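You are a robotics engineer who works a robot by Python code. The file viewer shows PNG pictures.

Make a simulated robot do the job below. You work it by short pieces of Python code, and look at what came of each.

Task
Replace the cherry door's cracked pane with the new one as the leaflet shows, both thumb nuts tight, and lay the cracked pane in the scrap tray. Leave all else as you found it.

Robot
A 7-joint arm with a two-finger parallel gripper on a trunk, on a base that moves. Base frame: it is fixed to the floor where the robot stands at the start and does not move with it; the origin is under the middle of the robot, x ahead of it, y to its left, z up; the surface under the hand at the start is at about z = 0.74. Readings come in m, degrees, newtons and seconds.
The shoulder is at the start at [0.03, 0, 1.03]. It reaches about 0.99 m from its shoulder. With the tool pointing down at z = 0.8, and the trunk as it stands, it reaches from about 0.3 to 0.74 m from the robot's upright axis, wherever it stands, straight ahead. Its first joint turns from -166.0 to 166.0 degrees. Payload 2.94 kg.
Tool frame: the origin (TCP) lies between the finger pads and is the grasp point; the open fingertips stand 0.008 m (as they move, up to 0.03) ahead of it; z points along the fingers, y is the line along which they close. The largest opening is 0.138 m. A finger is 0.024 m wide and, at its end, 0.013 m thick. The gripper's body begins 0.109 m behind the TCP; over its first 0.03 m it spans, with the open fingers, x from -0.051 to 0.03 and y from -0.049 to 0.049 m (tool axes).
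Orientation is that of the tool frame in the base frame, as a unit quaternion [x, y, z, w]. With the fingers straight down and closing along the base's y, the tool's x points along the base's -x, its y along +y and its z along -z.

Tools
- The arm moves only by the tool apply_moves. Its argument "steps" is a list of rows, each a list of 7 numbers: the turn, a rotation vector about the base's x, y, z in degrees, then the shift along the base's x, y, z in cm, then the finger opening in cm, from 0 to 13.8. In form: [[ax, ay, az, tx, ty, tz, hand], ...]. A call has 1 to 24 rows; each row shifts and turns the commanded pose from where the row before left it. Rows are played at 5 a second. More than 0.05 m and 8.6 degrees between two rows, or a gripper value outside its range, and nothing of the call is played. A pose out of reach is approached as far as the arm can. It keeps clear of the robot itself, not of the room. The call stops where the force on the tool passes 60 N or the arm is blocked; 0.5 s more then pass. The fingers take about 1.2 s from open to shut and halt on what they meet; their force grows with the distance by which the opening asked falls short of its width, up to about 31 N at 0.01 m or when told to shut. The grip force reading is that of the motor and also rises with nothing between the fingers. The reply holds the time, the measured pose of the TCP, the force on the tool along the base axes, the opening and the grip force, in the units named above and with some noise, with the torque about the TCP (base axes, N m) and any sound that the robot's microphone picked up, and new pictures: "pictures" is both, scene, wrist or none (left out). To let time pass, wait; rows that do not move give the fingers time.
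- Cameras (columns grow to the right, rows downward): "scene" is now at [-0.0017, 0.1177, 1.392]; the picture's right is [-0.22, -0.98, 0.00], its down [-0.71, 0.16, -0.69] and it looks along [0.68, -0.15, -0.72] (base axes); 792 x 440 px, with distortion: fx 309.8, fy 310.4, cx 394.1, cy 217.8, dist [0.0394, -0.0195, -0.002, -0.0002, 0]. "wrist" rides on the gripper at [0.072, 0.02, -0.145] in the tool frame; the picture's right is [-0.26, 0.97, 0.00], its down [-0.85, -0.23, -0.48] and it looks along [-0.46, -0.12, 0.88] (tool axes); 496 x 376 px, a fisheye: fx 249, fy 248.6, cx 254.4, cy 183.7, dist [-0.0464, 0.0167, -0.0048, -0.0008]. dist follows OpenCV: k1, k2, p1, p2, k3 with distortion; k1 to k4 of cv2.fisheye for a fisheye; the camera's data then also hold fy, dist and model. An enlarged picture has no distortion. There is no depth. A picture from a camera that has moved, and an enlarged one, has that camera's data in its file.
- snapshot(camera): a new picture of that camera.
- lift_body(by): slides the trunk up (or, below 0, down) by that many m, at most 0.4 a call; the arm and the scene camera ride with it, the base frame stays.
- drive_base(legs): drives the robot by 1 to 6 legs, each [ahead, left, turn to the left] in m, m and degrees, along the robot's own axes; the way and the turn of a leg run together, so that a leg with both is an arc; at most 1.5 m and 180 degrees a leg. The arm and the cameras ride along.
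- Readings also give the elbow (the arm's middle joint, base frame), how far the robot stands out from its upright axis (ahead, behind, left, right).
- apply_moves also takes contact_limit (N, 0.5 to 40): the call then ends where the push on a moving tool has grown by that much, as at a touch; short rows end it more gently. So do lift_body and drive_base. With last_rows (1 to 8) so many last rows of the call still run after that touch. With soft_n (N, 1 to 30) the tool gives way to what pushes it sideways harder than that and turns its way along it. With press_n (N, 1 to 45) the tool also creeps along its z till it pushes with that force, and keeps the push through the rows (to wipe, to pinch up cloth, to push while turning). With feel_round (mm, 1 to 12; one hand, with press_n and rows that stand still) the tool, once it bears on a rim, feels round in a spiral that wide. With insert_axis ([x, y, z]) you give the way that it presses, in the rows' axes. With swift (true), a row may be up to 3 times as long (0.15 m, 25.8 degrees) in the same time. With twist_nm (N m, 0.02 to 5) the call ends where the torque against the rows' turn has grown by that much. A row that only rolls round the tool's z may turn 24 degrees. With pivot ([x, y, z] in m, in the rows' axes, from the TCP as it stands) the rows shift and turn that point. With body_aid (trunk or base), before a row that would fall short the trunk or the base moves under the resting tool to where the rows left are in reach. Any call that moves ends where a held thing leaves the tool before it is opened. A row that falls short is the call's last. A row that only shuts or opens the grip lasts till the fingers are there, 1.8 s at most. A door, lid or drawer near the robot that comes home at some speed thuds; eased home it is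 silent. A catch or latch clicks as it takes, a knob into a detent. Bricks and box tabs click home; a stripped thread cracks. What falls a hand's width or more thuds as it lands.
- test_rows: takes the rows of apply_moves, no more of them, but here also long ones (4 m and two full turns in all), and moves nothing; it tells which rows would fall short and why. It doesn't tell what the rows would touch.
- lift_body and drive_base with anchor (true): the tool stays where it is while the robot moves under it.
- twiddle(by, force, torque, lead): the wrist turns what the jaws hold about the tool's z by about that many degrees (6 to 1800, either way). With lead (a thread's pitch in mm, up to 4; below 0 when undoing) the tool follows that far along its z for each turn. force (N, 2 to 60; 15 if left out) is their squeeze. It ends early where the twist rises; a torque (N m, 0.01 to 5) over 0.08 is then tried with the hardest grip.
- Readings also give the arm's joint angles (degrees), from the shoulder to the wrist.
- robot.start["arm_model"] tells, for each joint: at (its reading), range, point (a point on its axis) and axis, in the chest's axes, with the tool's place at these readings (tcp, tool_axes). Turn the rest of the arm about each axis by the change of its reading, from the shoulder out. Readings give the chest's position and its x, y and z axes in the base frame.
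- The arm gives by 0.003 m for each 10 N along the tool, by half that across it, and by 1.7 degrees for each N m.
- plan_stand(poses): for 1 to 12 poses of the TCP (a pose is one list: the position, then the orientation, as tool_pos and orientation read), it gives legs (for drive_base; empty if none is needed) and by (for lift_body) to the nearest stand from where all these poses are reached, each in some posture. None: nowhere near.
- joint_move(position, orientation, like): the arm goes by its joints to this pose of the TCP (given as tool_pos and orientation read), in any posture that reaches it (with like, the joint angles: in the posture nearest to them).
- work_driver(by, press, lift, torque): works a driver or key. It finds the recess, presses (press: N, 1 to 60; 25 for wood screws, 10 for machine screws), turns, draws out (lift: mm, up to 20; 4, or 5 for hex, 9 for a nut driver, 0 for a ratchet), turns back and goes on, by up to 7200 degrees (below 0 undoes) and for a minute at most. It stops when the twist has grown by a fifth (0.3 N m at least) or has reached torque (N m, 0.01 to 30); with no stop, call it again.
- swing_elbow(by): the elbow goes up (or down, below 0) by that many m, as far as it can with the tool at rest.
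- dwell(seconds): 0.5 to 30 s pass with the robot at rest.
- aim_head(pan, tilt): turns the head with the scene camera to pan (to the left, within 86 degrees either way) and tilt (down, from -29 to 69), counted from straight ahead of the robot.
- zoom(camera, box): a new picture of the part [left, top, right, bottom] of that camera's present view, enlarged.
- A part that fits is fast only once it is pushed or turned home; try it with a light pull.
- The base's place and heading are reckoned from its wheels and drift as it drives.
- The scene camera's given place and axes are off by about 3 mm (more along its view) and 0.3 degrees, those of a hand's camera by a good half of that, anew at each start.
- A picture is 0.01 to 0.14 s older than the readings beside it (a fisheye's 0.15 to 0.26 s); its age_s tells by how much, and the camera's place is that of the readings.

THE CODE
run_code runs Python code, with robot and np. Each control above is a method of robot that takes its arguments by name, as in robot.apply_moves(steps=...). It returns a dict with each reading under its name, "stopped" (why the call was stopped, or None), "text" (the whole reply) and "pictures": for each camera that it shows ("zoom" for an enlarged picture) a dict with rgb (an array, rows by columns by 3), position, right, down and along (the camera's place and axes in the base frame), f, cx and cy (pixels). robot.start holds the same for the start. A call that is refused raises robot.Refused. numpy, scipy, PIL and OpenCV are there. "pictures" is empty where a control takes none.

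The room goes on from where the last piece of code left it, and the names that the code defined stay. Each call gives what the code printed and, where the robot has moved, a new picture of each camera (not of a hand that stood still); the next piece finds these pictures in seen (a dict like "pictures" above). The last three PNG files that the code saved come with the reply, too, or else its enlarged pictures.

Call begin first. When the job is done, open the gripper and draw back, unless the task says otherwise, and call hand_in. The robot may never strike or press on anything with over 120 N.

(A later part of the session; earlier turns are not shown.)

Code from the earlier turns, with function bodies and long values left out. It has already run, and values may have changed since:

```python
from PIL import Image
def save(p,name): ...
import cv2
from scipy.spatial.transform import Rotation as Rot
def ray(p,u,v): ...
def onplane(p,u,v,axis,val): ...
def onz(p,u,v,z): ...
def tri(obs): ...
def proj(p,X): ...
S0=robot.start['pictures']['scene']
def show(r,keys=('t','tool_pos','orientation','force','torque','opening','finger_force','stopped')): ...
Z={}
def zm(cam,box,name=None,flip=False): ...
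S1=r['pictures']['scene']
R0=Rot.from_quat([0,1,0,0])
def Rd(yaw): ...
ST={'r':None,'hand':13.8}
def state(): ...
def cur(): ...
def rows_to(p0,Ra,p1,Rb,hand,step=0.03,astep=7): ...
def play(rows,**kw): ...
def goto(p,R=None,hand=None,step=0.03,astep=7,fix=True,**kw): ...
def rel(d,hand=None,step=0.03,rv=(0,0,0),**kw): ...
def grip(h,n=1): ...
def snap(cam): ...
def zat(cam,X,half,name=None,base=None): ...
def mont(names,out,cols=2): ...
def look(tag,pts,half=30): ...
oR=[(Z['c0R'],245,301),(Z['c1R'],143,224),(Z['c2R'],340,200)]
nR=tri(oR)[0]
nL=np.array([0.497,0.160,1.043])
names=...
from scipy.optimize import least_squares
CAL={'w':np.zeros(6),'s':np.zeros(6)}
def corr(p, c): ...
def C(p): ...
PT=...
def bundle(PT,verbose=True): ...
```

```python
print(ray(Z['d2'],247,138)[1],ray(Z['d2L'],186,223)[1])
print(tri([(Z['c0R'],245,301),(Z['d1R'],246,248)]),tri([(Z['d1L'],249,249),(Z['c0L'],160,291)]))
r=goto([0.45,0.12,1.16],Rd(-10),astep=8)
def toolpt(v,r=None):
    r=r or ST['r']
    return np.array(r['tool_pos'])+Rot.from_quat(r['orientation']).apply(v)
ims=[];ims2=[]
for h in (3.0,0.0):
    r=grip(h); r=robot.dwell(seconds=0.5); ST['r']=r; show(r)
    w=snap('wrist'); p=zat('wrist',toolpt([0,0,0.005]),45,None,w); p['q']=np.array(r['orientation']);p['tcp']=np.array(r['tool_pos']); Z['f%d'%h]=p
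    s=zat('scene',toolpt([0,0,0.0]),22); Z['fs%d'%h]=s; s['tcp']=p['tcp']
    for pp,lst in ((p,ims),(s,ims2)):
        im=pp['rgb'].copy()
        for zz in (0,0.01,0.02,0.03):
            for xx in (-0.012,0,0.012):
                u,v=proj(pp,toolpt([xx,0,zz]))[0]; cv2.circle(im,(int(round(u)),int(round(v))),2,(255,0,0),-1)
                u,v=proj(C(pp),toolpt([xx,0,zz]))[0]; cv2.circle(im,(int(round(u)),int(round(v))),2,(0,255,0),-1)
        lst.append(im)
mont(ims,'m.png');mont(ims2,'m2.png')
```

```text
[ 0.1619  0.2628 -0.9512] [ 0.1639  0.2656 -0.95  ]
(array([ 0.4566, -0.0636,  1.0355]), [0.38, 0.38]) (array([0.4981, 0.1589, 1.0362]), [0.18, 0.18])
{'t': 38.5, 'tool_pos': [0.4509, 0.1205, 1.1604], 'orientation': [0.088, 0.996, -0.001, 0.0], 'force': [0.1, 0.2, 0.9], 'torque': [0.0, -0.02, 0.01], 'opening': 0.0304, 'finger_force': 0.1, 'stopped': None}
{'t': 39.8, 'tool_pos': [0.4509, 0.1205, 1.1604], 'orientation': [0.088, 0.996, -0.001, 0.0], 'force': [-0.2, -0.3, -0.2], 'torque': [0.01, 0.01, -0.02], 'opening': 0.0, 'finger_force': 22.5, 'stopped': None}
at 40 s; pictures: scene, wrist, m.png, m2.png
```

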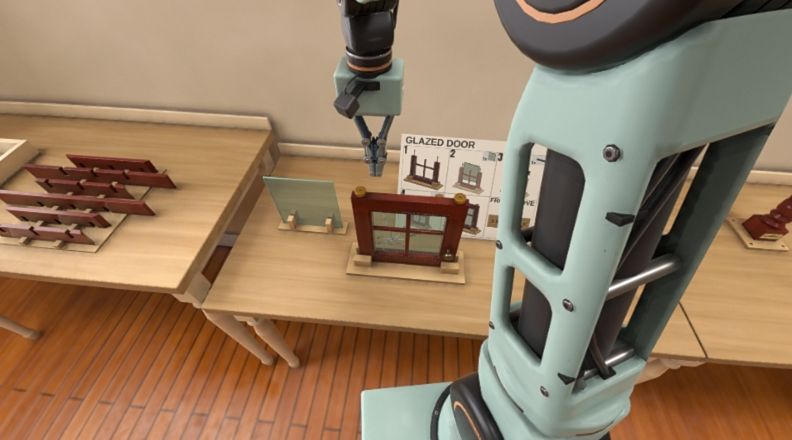

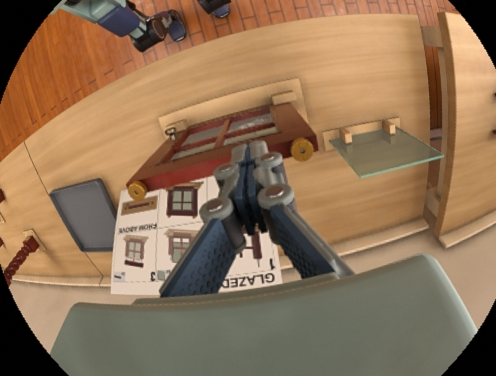

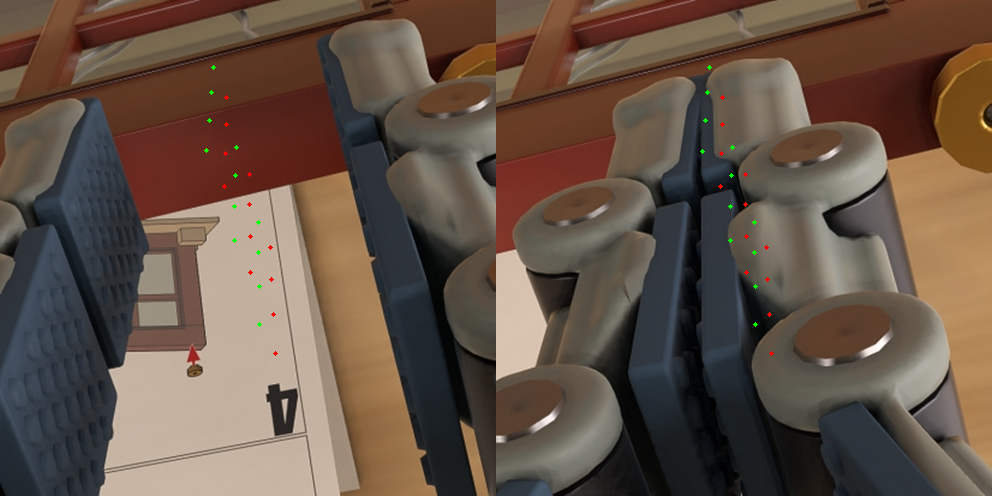

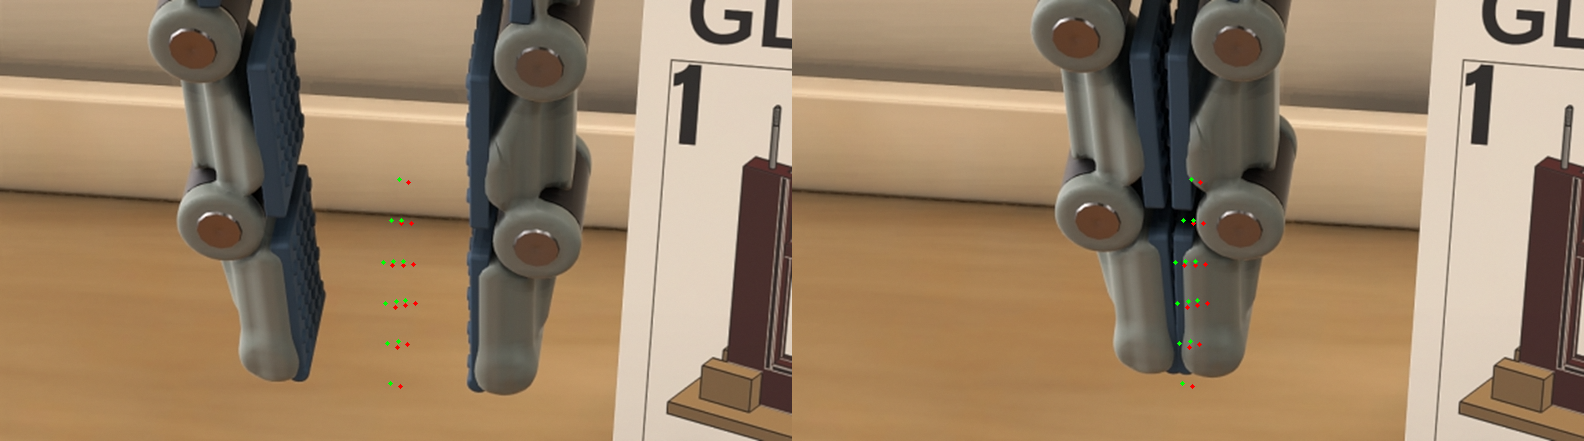

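```python
def bundle(PT,sw=0.005,sr=0.6,level=[],verbose=True,det=True):
    names=list(PT)
    X0=np.concatenate([tri([(C(n),u,v) for n,u,v in PT[k]])[0] for k in names])
    def f(x,det=False):
        res=[];lab=[];XX={}
        for i,k in enumerate(names):
            X=x[12+3*i:15+3*i];XX[k]=X
            for n,u,v in PT[k]:
                p=Z[n]; q=corr(p,x[:6] if 'q' in p else x[6:12])
                o,d=ray(q,u,v); e=(X-o)-d*np.dot(X-o,d)
                res.append(e/(0.0004 if 'q' in p else 0.0007)); lab.append((k,n,(e*1000).round(1).tolist()))
        if det: return lab
        for a,b in level: res.append([(XX[a][2]-XX[b][2])/0.0003])
        res.append(x[:3]/sw);res.append(x[3:6]/np.radians(sr));res.append(x[6:9]/0.003);res.append(x[9:12]/np.radians(0.3))
        return np.concatenate(res)
    s=least_squares(f,np.r_[np.zeros(12),X0],x_scale=0.001)
    CAL['w']=s.x[:6];CAL['s']=s.x[6:12]
    P={k:s.x[12+3*i:15+3*i] for i,k in enumerate(names)}
    if verbose:
        print('w',s.x[:3]*1000,np.degrees(s.x[3:6]),'s',s.x[6:9]*1000,np.degrees(s.x[9:12]),'cost',s.cost)
        if det:
            for l in f(s.x,True): print(l)
        for k in P: print(k,P[k])
    return P
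P=bundle(PT)
P=bundle(PT,level=[('nR','nL'),('RF','LF'),('RB','LB')],det=False)
for n in ('c0','c1','c2','d0','d1','d2'):
    p=Z[n]; Rt=Rot.from_quat(p['q']); print(n,Rt.inv().apply(p['position']-p['tcp']),Rt.inv().apply(p['along']))
```

```text
w [-7.4727  1.6426  0.6354] [0.2856 0.7834 0.0762] s [ 1.0026  0.6933 -1.6926] [-0.0665  0.1361 -0.2828] cost 36.18859672631472
('nR', 'c0R', [0.3, 0.7, -0.0])
('nR', 'c1R', [-0.0, -0.9, -0.2])
('nR', 'c2R', [-0.6, 0.2, 0.0])
('nR', 'nR1', [-0.1, 0.3, -0.2])
('nR', 'd1R', [0.6, -0.4, 0.5])
('nR', 's1door', [-0.2, 0.2, -0.3])
('nL', 'd0L', [-0.6, 0.7, -0.1])
('nL', 'd1L', [0.5, -0.1, 0.2])
('nL', 'd2L', [-0.3, -0.4, -0.2])
('nL', 'c0L', [0.3, -0.0, 0.2])
('nL', 'nL1', [0.0, -0.1, -0.0])
('nL', 's1door', [-0.1, -0.1, -0.1])
('RF', 'c0R', [0.5, 0.4, 0.0])
('RF', 'c2R', [-0.3, -0.1, 0.1])
('RF', 'nR1', [-0.2, 0.0, -0.1])
('RF', 'd1R', [0.2, 0.0, -0.0])
('RF', 's1door', [-0.5, -0.8, -0.1])
('RB', 'c0R', [0.6, 0.9, -0.0])
('RB', 'c1R', [-0.2, -1.0, -0.2])
('RB', 'c2R', [-0.7, -0.1, 0.1])
('RB', 'nR1', [-0.1, 0.1, -0.1])
('RB', 's1door', [0.8, 0.4, 0.6])
('LF', 'd0L', [-0.6, 0.7, -0.0])
('LF', 'd1L', [0.6, -0.2, 0.2])
('LF', 'd2L', [-0.2, -0.3, -0.1])
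('LF', 'nL1', [0.1, -0.2, -0.0])
('LF', 'c0L', [0.2, -0.1, 0.0])
('LF', 's1door', [0.1, 0.2, 0.1])
('LB', 'd1L', [0.7, 0.1, 0.2])
('LB', 'd2L', [-0.6, -0.1, -0.2])
('LB', 's1door', [-0.2, 0.1, -0.2])
nR [ 0.4608 -0.0629  1.0367]
nL [0.5032 0.1584 1.0338]
RF [ 0.4462 -0.0831  1.0207]
RB [ 0.4672 -0.0867  1.0214]
LF [0.4968 0.1822 1.018 ]
LB [0.5181 0.1785 1.0179]
w [-7.5155  0.6831  0.3195] [0.0465 0.7944 0.0782] s [ 0.9319  0.7391 -2.0379] [-0.0342  0.1152  0.0251] cost 44.88479321624844
nR [ 0.461  -0.0631  1.0356]
nL [0.503  0.1584 1.0353]
RF [ 0.4463 -0.0834  1.0194]
RB [ 0.4674 -0.0868  1.0204]
LF [0.4967 0.1822 1.0193]
LB [0.5174 0.1782 1.0202]
c0 [ 0.0729  0.0184 -0.1454] [-0.4577 -0.1262  0.8801]
c1 [ 0.0717  0.0202 -0.1454] [-0.4594 -0.1243  0.8795]
c2 [ 0.0731  0.0185 -0.1453] [-0.4599 -0.1232  0.8794]
d0 [ 0.0716  0.0205 -0.1434] [-0.4579 -0.1244  0.8803]
d1 [ 0.0733  0.0183 -0.1445] [-0.4588 -0.1236  0.88  ]
d2 [ 0.072   0.0187 -0.1459] [-0.4586 -0.1248  0.8799]
at 40 s; pictures: none, as the robot has not moved
```

```python
nR=P['nR'].copy(); nL=P['nL'].copy()
U=(nL-nR); U[2]=0; span=np.linalg.norm(U); U/=span; N=np.array([U[1],-U[0],0]); YAW=np.degrees(np.arctan2(N[1],N[0])); print(span,U,N,YAW)
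MID=(nL+nR)/2
r=goto([MID[0],MID[1],1.065],Rd(YAW)); show(r)
r=rel([0,0,-0.025],step=0.002,contact_limit=2.0); print(r['text'])
r=robot.dwell(seconds=0.6); ST['r']=r; show(r)
zat('scene',toolpt([0,0,0.02]),25,'t1')
```

```text
0.2253831302059822 [0.1866 0.9824 0.    ] [ 0.9824 -0.1866  0.    ] -10.752779018955962
{'t': 41.8, 'tool_pos': [0.481, 0.0481, 1.0656], 'orientation': [0.091, 0.996, 0.001, 0.003], 'force': [0.6, -0.1, -1.2], 'torque': [0.02, 0.04, -0.03], 'opening': 0.0, 'finger_force': 22.7, 'stopped': None}
STOPPED stopped in row 11: the force on the tool changed by as much as was asked; the commanded pose now lies on the row's line, as far along as the tool got
t: 44.5
tool_pos: [0.4824, 0.0493, 1.0479]
orientation: [0.091, 0.996, 0.001, 0.003]
force: [-0.4, 0.1, 0.7]
torque: [-0.04, -0.01, 0.01]
opening: 0.0
finger_force: 22.6
joint angles: [-7.3, 20.1, -1.3, 107.5, 0.6, 52.2, 16.3]
elbow: [0.1832, 0.0226, 1.5077]
joints allow a turn about the tool's z of: [210.0, -240.0]
trunk travel left (down, up): [-0.401, 0.053]
robot x, y, heading: [0.0011, 0.002, -0.0]
stands out: [0.535, 0.283, 0.283, 0.283]
chest position: [-0.0003, 0.0006, 1.1799]
chest axes: [[1.0, 0.0, 0.0001], [0.0, 1.0, 0.0], [-0.0001, 0.0, 1.0]]
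head pan, tilt: [-5.0, 50.0]
stopped in row 11: the force on the tool changed by as much as was asked; the commanded pose now lies on the row's line, as far along as the tool got
{'t': 45.1, 'tool_pos': [0.4824, 0.0493, 1.0479], 'orientation': [0.091, 0.996, 0.001, 0.003], 'force': [-0.2, -0.1, -0.1], 'torque': [-0.01, -0.04, -0.01], 'opening': 0.0, 'finger_force': 22.6, 'stopped': None}
at 45 s; pictures: scene, wrist, t1.png
```

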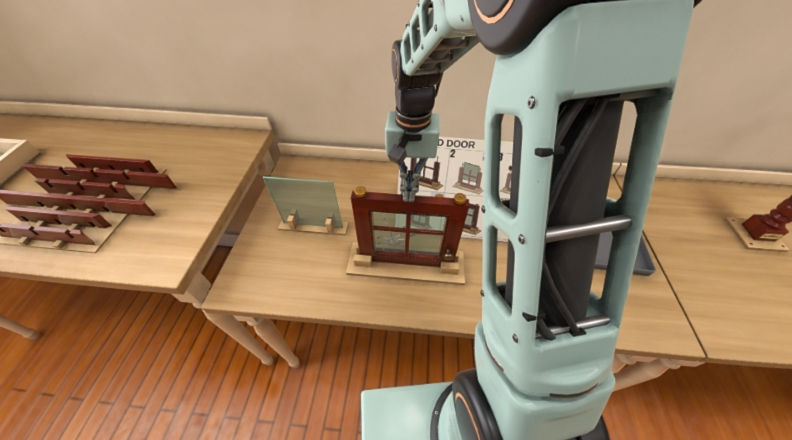

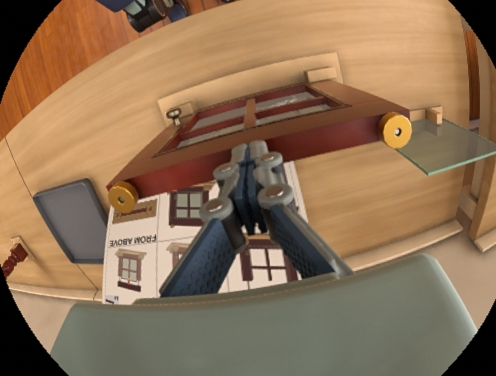

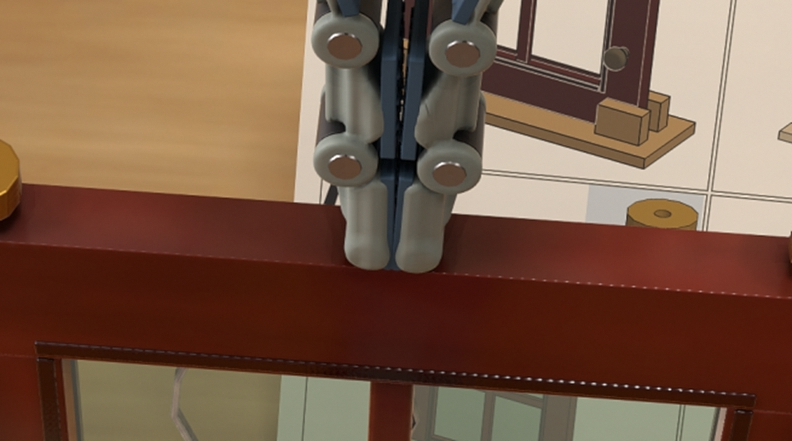

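```python
r=rel([0,0,0.04]); r=grip(4.6)
r=goto([nR[0],nR[1],1.09],Rd(YAW)); 
r=goto([nR[0],nR[1],1.055],Rd(YAW),step=0.005,contact_limit=4); show(r)
look('g0',{'R':nR},40); 
def mark(p,pts,name=None,col=(0,255,0),rad=2):
    if isinstance(p,str): p=Z[p]
    im=p['rgb'].copy()
    for u,v in proj(C(p),np.array(pts)):
        if abs(u)<5000 and abs(v)<5000: cv2.circle(im,(int(round(u)),int(round(v))),rad,col,-1)
    if name: Image.fromarray(im).save(name+'.png')
    return im
t=toolpt([0,0,0]); 
mark('g0R',[[t[0],t[1],nR[2]]],'m')
print(onz(C('g0R'),248,248,nR[2]),t)
zat('scene',nR,18,'t1')
```

```text
{'t': 51.1, 'tool_pos': [0.461, -0.062, 1.0557], 'orientation': [0.096, 0.995, 0.003, -0.001], 'force': [0.4, -0.3, -0.1], 'torque': [0.04, 0.0, 0.01], 'opening': 0.0461, 'finger_force': 0.0, 'stopped': None}
[ 0.465  -0.0632  1.0356] [ 0.461  -0.0621  1.0558]
at 52 s; pictures: scene, wrist, m.png, t1.png
```

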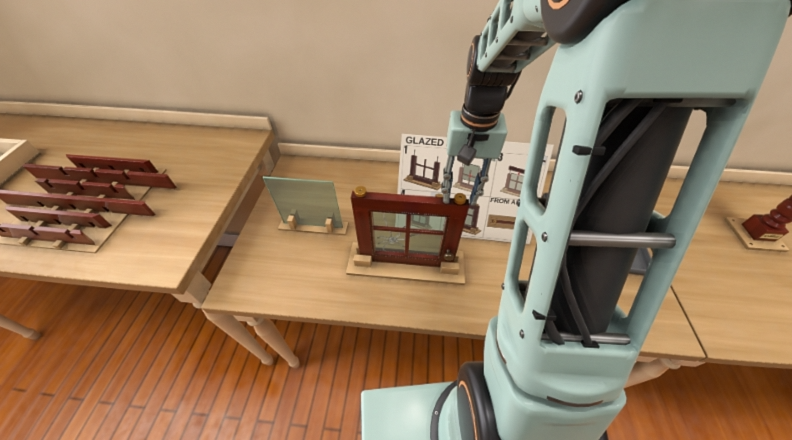

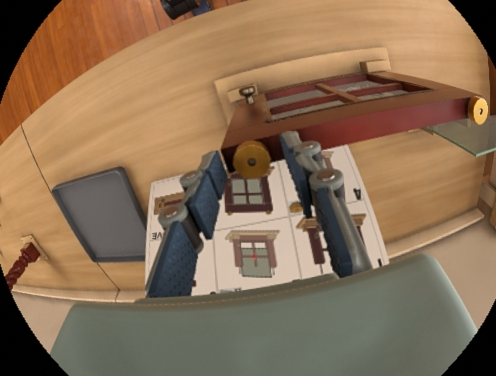

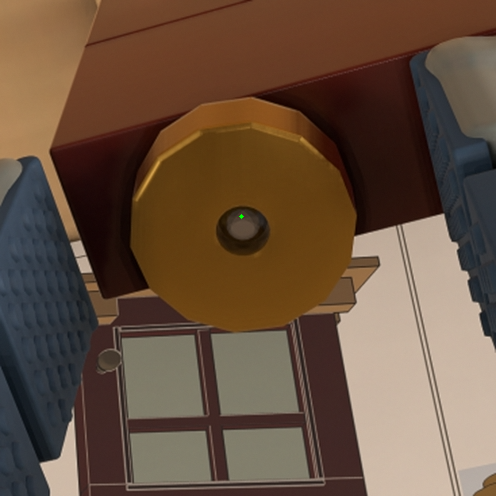

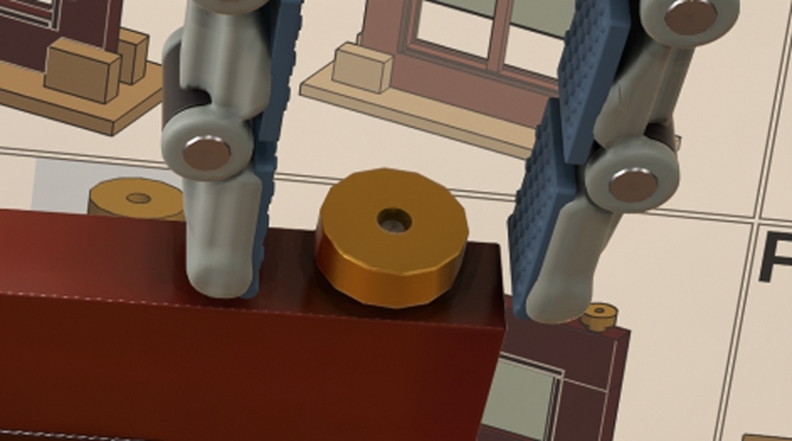

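```python
print(onz(C('g0R'),243,229,nR[2]))
def F(s=0.6):
    r=robot.dwell(seconds=s); ST['r']=r; return r
def brief(r,tag=''):
    p,R=np.array(r['tool_pos']),Rot.from_quat(r['orientation'])
    e=(R*R0.inv()).as_euler('xyz',degrees=True)
    print(tag,'p',p,'rpy',e.round(1),'F',r['force'],'T',r['torque'],'open',r['opening'],'ff',r['finger_force'],r['stopped'] or '')
r=goto([0.4618,-0.0628,1.054],Rd(YAW),step=0.005,contact_limit=4); brief(F(),'free')
grip(3.3); brief(F(),'3.3')
grip(2.2); brief(F(),'2.2')
grip(4.6); 
r=rel([0,0,0],rv=[0,0,-90]); brief(F(),'free90')
grip(3.3); brief(F(),'3.3')
grip(2.2); brief(F(),'2.2')
look('g1',{'R':nR},40); save(Z['g1R'],'m.png')
```

```text
[ 0.4625 -0.0627  1.0356]
free p [ 0.462  -0.0623  1.0535] rpy [ -0.1  -0.4 -10.7] F [1.0, 1.3, 0.6] T [-0.03, 0.0, 0.0] open 0.0461 ff 0.0 
3.3 p [ 0.462  -0.0623  1.0535] rpy [ -0.1  -0.4 -10.7] F [0.5, -0.2, 0.0] T [0.03, 0.0, 0.0] open 0.0328 ff 0.0 
2.2 p [ 0.4633 -0.0623  1.0525] rpy [ -0.1  -0.4 -10.6] F [0.6, 2.6, 0.8] T [0.03, 0.0, -0.01] open 0.0268 ff 12.9 
free90 p [ 0.4628 -0.0625  1.0529] rpy [  -0.2   -0.  -100.4] F [0.6, 0.3, -0.3] T [0.01, -0.03, -0.01] open 0.046 ff 0.1 
3.3 p [ 0.4628 -0.0625  1.0529] rpy [  -0.2   -0.  -100.4] F [-0.2, -0.3, 0.1] T [0.02, 0.0, 0.01] open 0.033 ff 0.0 
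2.2 p [ 0.4605 -0.0625  1.0536] rpy [  -0.2   -0.  -100.4] F [0.1, 0.4, 0.1] T [-0.02, 0.01, 0.0] open 0.0267 ff 12.8
at 62 s; pictures: scene, wrist, m.png
```

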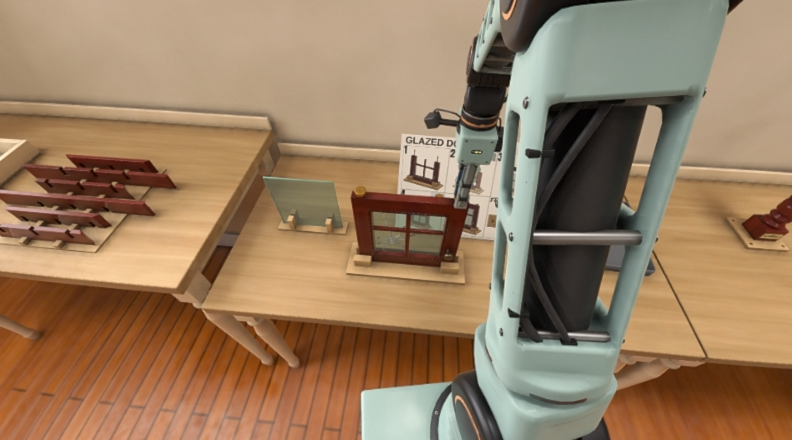

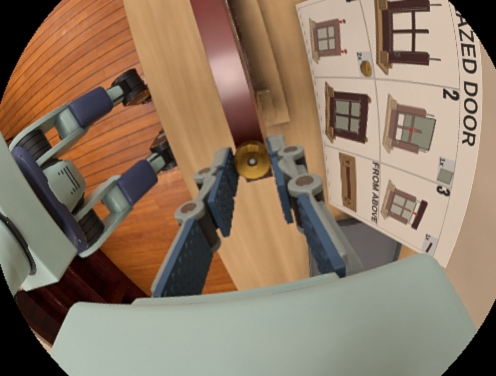

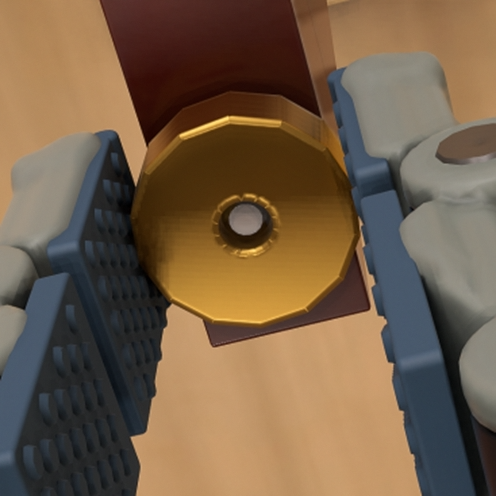

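```python
s_before=zat('scene',nR,14,'t0')
r=robot.twiddle(by=-360,force=20,lead=-1.0); ST['r']=r; ST['hand']=r['opening']*100; print(r['text'])
look('g2',{'R':nR},40); zat('scene',nR,14,'t1')
mont(['g1R','g2R'],'m.png'); mont(['t0','t1'],'m2.png')
```

```text
t: 85.2
tool_pos: [0.4607, -0.0642, 1.055]
orientation: [-0.637, 0.771, 0.002, 0.0]
force: [0.0, 0.1, 1.0]
mean force: [-0.09, 0.06, 0.14]
torque: [0.02, -0.02, -0.01]
opening: 0.0405
finger_force: 0.1
joint angles: [41.9, 21.4, 40.2, 110.7, -16.7, 53.9, -72.9]
elbow: [0.1599, -0.0875, 1.5059]
trunk travel left (down, up): [-0.4, 0.053]
robot x, y, heading: [0.0011, 0.002, -0.0]
stands out: [0.514, 0.283, 0.283, 0.283]
chest position: [-0.0002, 0.0006, 1.1799]
chest axes: [[1.0, 0.0, 0.0], [0.0, 1.0, 0.0], [0.0, 0.0, 1.0]]
head pan, tilt: [-5.0, 50.0]
fingers rolled: -360.0
strokes: 3
at 86 s; pictures: scene, wrist, t1.png, m.png, m2.png
```

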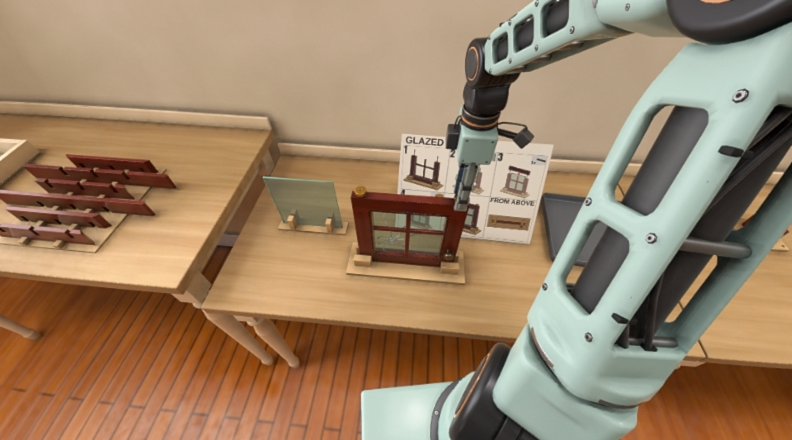

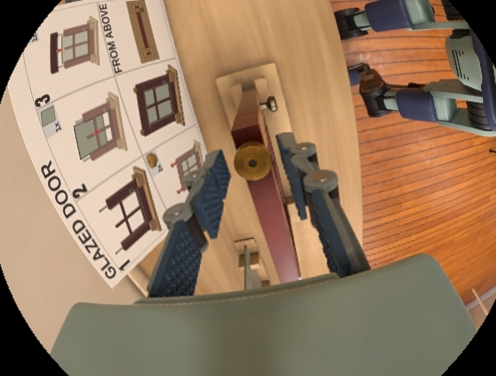

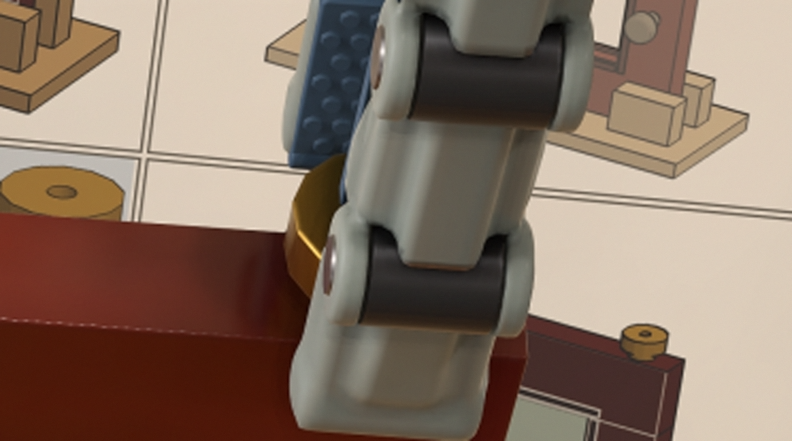

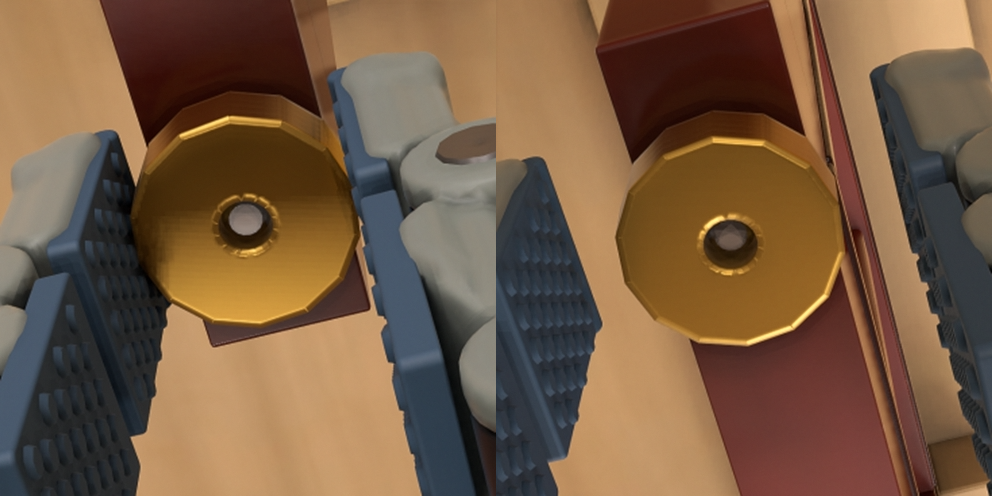

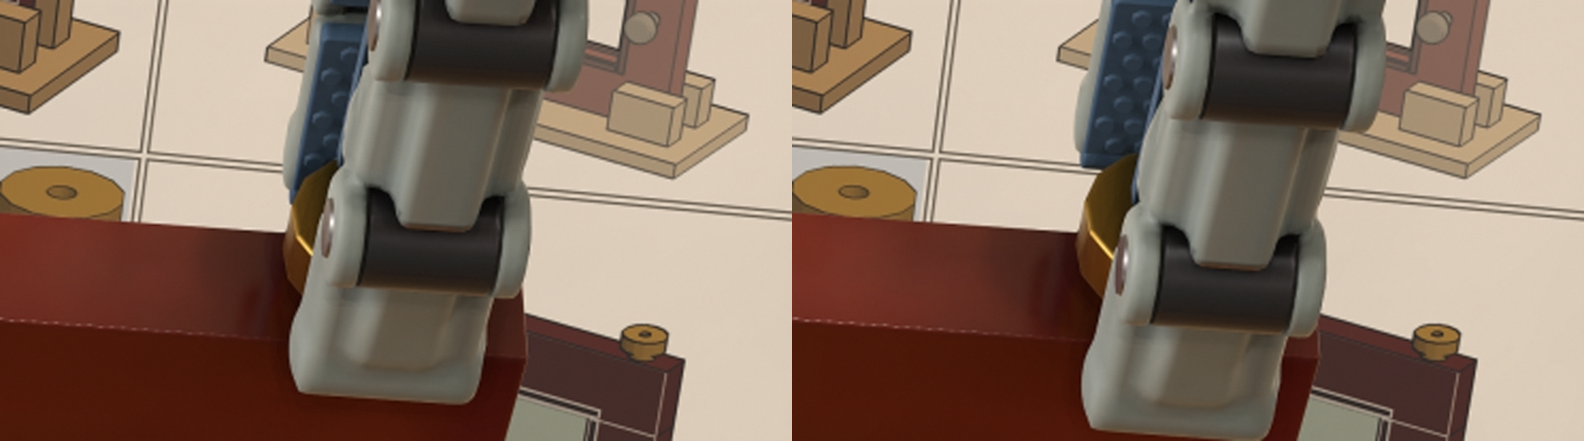

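```python
r=robot.twiddle(by=-1800,force=20,lead=-1.0); ST['r']=r; ST['hand']=r['opening']*100; print(r['text'])
look('g3',{'R':nR},40); zat('scene',nR,18,'t1')
save(Z['g3R'],'m.png')
```

```text
t: 157.0
tool_pos: [0.4609, -0.0628, 1.0554]
orientation: [0.985, 0.173, 0.0, 0.003]
force: [-1.5, -0.2, -0.3]
mean force: [-0.19, -0.14, 0.0]
torque: [0.0, 0.0, -0.01]
opening: 0.0405
finger_force: 0.0
joint angles: [63.7, 37.8, 74.2, 110.5, -41.2, 64.3, -172.6]
elbow: [0.1601, -0.192, 1.456]
trunk travel left (down, up): [-0.398, 0.056]
robot x, y, heading: [0.0011, 0.002, -0.0]
stands out: [0.559, 0.283, 0.283, 0.283]
chest position: [-0.0005, 0.0002, 1.1785]
chest axes: [[1.0, 0.0, 0.0], [0.0, 1.0, 0.0], [0.0, 0.0, 1.0]]
head pan, tilt: [-5.0, 50.0]
fingers rolled: -1020.0
strokes: 7
at 158 s; pictures: scene, wrist, t1.png, m.png
```

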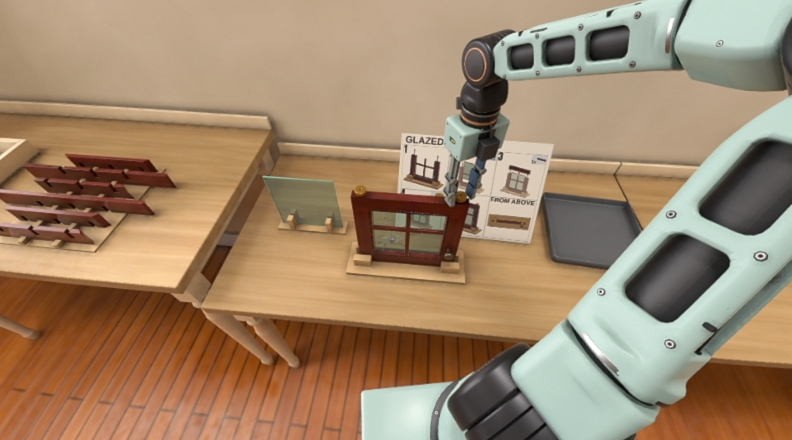

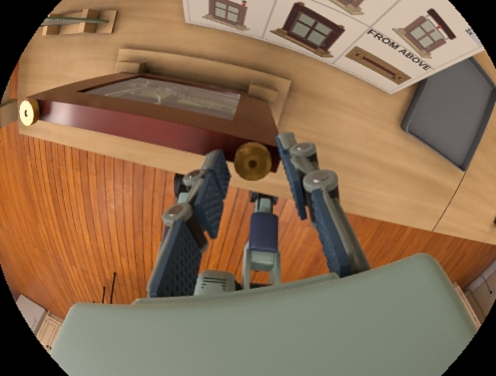

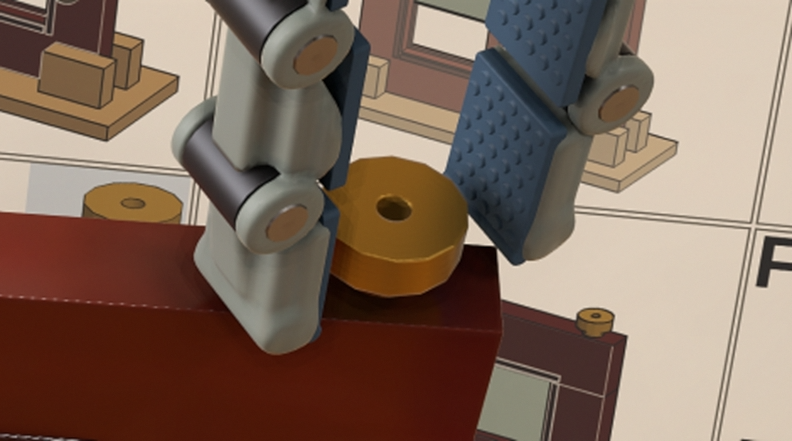

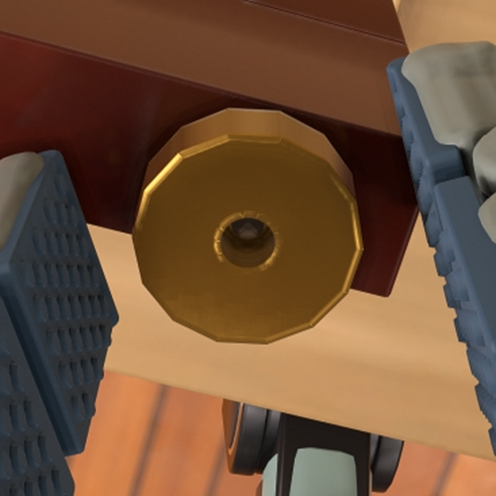

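```python
r=rel([0,0,0.002],rv=[0,0,-170],hand=4.1); brief(r); print(r['joint angles'])
r=robot.twiddle(by=-1800,force=20,lead=-1.0); ST['r']=r; ST['hand']=r['opening']*100; print(r['text'])
look('g3',{'R':nR},40); zat('scene',nR,18,'t1')
save(Z['g3R'],'m.png')
```

```text
p [ 0.4627 -0.0622  1.0589] rpy [ 0.3 -0.1 29.9] F [-0.4, -0.1, 0.7] T [0.0, -0.01, -0.01] open 0.0405 ff 0.0 
[39.9, 20.1, 37.4, 110.1, -14.4, 54.6, -25.7]
t: 171.6
tool_pos: [0.4614, -0.0624, 1.0649]
orientation: [0.985, 0.172, 0.0, -0.004]
force: [-0.6, 0.0, -0.4]
torque: [-0.02, 0.01, -0.01]
opening: 0.0269
finger_force: 31.1
joint angles: [66.2, 42.8, 80.3, 109.7, -45.4, 69.1, -169.2]
elbow: [0.1641, -0.2155, 1.438]
trunk travel left (down, up): [-0.398, 0.056]
robot x, y, heading: [0.0011, 0.002, -0.0]
stands out: [0.559, 0.283, 0.283, 0.289]
chest position: [-0.0005, 0.0002, 1.1787]
chest axes: [[1.0, 0.0, 0.0], [0.0, 1.0, 0.0], [0.0, 0.0, 1.0]]
head pan, tilt: [-5.0, 50.0]
fingers rolled: -170.0
strokes: 2
stopped: it has come off its thread and is still held
at 172 s; pictures: scene, wrist, t1.png, m.png
```

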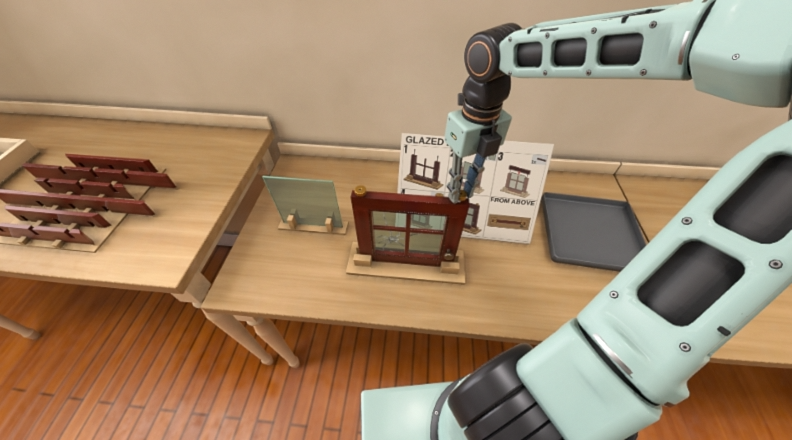

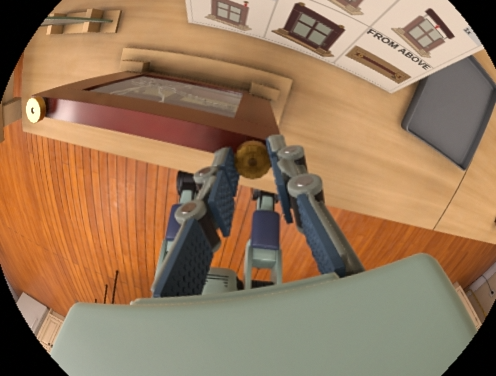

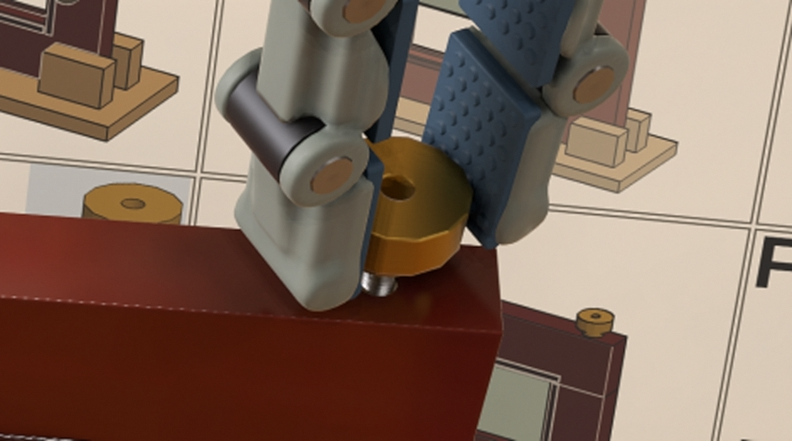

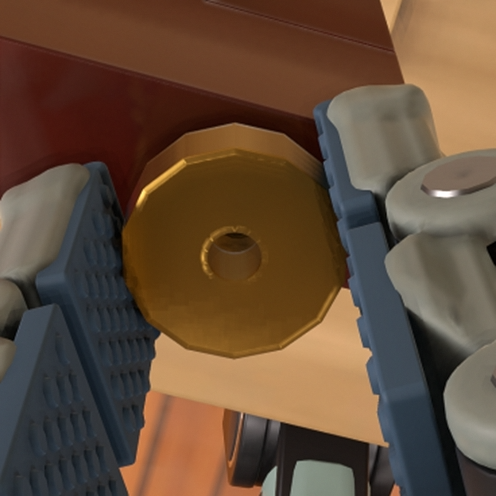

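```python
ST['hand']=0.0
r=rel([0,0,0.012],step=0.003); brief(r)
r=rel([0,0,0.03],step=0.01); brief(r)
r=rel([0,0,0],rv=[0,0,-170.7]); brief(r); print(r['joint angles'])
look('h0',{'R':toolpt([0,0,0.02])},45); zat('scene',nR+[0,0,0.02],25,'t1')
save(Z['h0R'],'m.png')
```

```text
p [ 0.4613 -0.0627  1.0763] rpy [  -0.2    0.  -160.3] F [-0.5, 1.1, -0.9] T [0.0, -0.03, 0.01] open 0.0269 ff 30.7 
 p [ 0.462  -0.0625  1.1064] rpy [  -0.5   -0.  -160.2] F [-0.4, -0.3, -0.2] T [-0.04, 0.05, -0.02] open 0.0269 ff 30.5 
 p [ 0.4615 -0.0637  1.1062] rpy [-0.2 -0.2 29.3] F [0.5, -0.1, -1.3] T [0.01, -0.02, 0.01] open 0.0269 ff 31.1 
[51.6, 18.9, 52.0, 106.7, -16.9, 62.1, -22.4]
at 180 s; pictures: scene, wrist, t1.png, m.png
```

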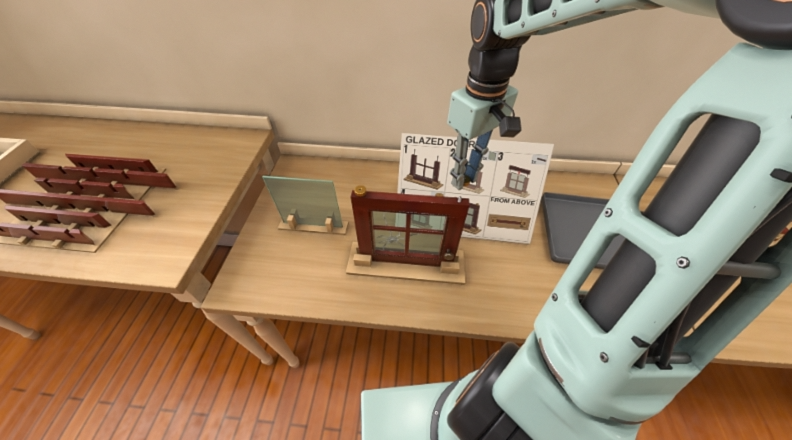

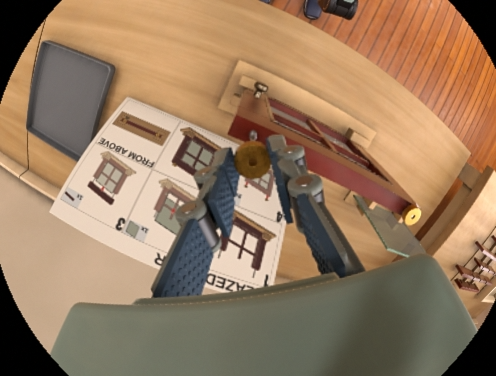

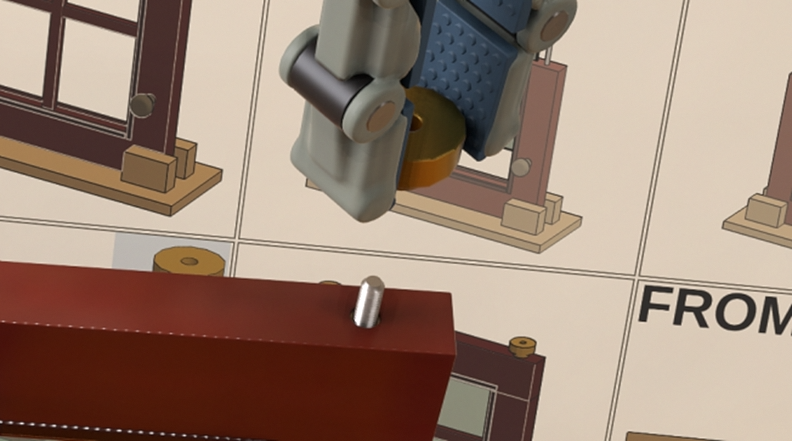

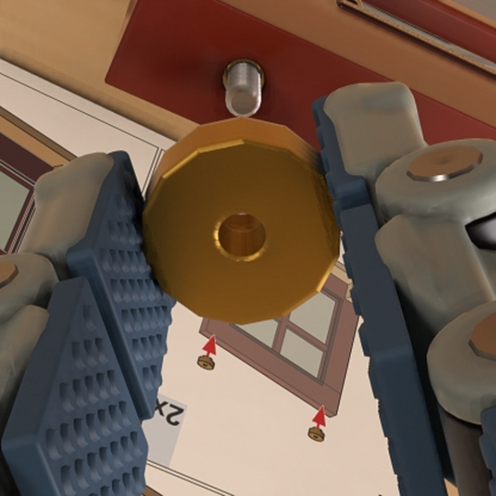

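```python
def test(p,R=None,via=[]):
    p0,Ra=cur(); rows=[]
    for q,Rq in via+[(p,R)]:
        if Rq is None: Rq=Ra
        rows.append([*map(float,(Rq*Ra.inv()).as_rotvec(degrees=True)),*map(float,(np.array(q)-p0)*100),float(ST['hand'])]); p0=np.array(q);Ra=Rq
    print(robot.test_rows(steps=rows)['text'])
A1=np.array([0.385,-0.235])
test([*A1,0.77],Rd(YAW),via=[([*A1,1.1],Rd(YAW))])
r=goto([*A1,1.1],Rd(YAW)); brief(r)
r=goto([*A1,0.85],Rd(YAW)); print(r['text'])
```

```text
every row is in reach
 p [ 0.3853 -0.2369  1.1022] rpy [ -0.1  -0.1 -10.6] F [0.0, -0.2, -1.1] T [-0.02, 0.04, 0.02] open 0.0269 ff 30.6 
t: 185.7
tool_pos: [0.387, -0.2344, 0.8487]
orientation: [0.094, 0.996, 0.0, 0.0]
force: [-0.4, -0.5, -0.8]
torque: [-0.03, 0.0, 0.0]
opening: 0.0269
finger_force: 30.6
joint angles: [52.0, 42.7, 22.2, 116.7, -34.5, 27.0, 6.9]
elbow: [0.2051, -0.2012, 1.4226]
joints allow a turn about the tool's z of: [250.0, -200.0]
trunk travel left (down, up): [-0.398, 0.056]
robot x, y, heading: [0.0011, 0.002, -0.0]
stands out: [0.44, 0.283, 0.283, 0.287]
chest position: [0.0002, -0.0001, 1.1776]
chest axes: [[1.0, 0.0, -0.0003], [0.0, 1.0, 0.0001], [0.0003, -0.0001, 1.0]]
head pan, tilt: [-5.0, 50.0]
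at 186 s; pictures: scene, wrist
```

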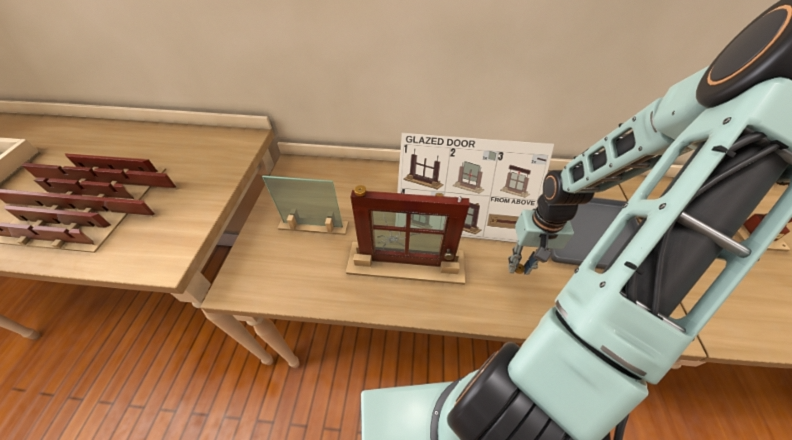

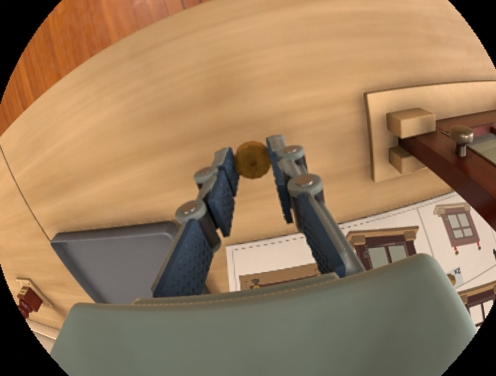

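```python
r=goto([*A1,0.80],Rd(YAW),step=0.01,contact_limit=3); brief(r)
if not r['stopped']:
    r=rel([0,0,-0.04],step=0.002,contact_limit=2.5); brief(r)
brief(F())
zat('scene',toolpt([0,0,0.02]),16,'t1')
```

```text
p [ 0.385  -0.2359  0.8015] rpy [  0.3   0.5 -10.8] F [0.1, -0.1, 0.2] T [0.03, 0.05, 0.03] open 0.0269 ff 30.9 
STOPPED stopped in row 16: the force on the tool changed by as much as was asked; the commanded pose now lies on the row's line, as far along as the tool got
 p [ 0.3848 -0.2352  0.7731] rpy [  0.3   0.5 -10.8] F [-0.4, 0.3, 0.2] T [0.0, -0.02, -0.01] open 0.0269 ff 30.9 stopped in row 16: the force on the tool changed by as much as was asked; the commanded pose now lies on the row's line, as far along as the tool got
 p [ 0.3848 -0.2352  0.7732] rpy [  0.3   0.5 -10.8] F [0.2, -0.1, -0.7] T [0.01, 0.0, 0.0] open 0.0269 ff 30.4
at 193 s; pictures: scene, wrist, t1.png
```

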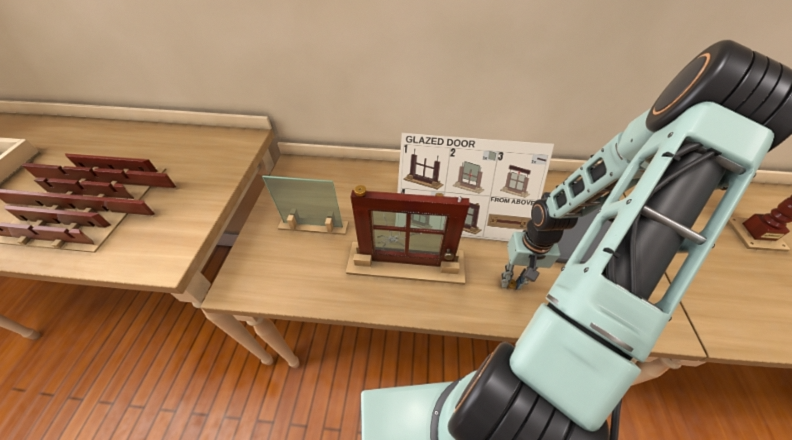

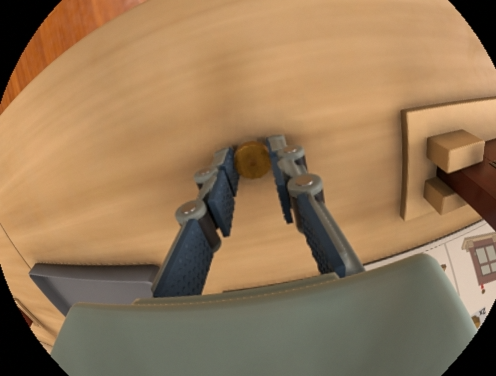

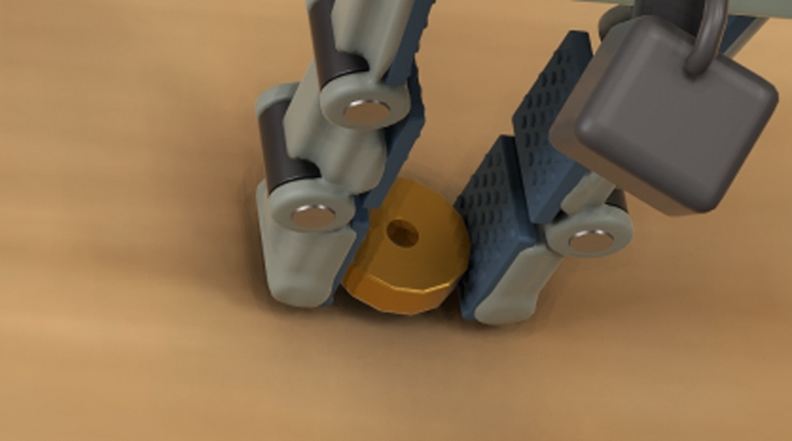

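```python
grip(4.4); brief(F())
look('a1',{'N':toolpt([0,0,0.018])},40)
r=rel([0,0,0.05],step=0.01)
look('a2',{'N':np.array([*A1,0.755])},40)
mont(['a1N','a2N'],'m.png')
r=goto([*A1,1.11],Rd(YAW),fix=False)
r=goto([nL[0],nL[1],1.11],Rd(YAW))
r=goto([nL[0]+0.0005,nL[1],1.07],Rd(YAW),step=0.01)
r=goto([nL[0]+0.0005,nL[1],1.054],Rd(YAW),step=0.004,contact_limit=4); brief(r); print(r['joint angles'],r['elbow'])
look('g4',{'L':nL},40); save(Z['g4L'],'m2.png')
```

```text
p [ 0.3848 -0.2352  0.7732] rpy [  0.3   0.5 -10.8] F [-0.2, 0.2, -0.3] T [0.06, -0.02, -0.01] open 0.0437 ff 0.0 
 p [0.5034 0.1575 1.0531] rpy [  0.1  -0.1 -10.9] F [0.0, 0.4, -0.7] T [-0.06, -0.03, 0.0] open 0.0437 ff 0.0 
[15.4, 32.6, 45.9, 97.6, -26.3, 61.0, 49.8] [0.2438, -0.0319, 1.4691]
at 207 s; pictures: scene, wrist, m.png, m2.png
```

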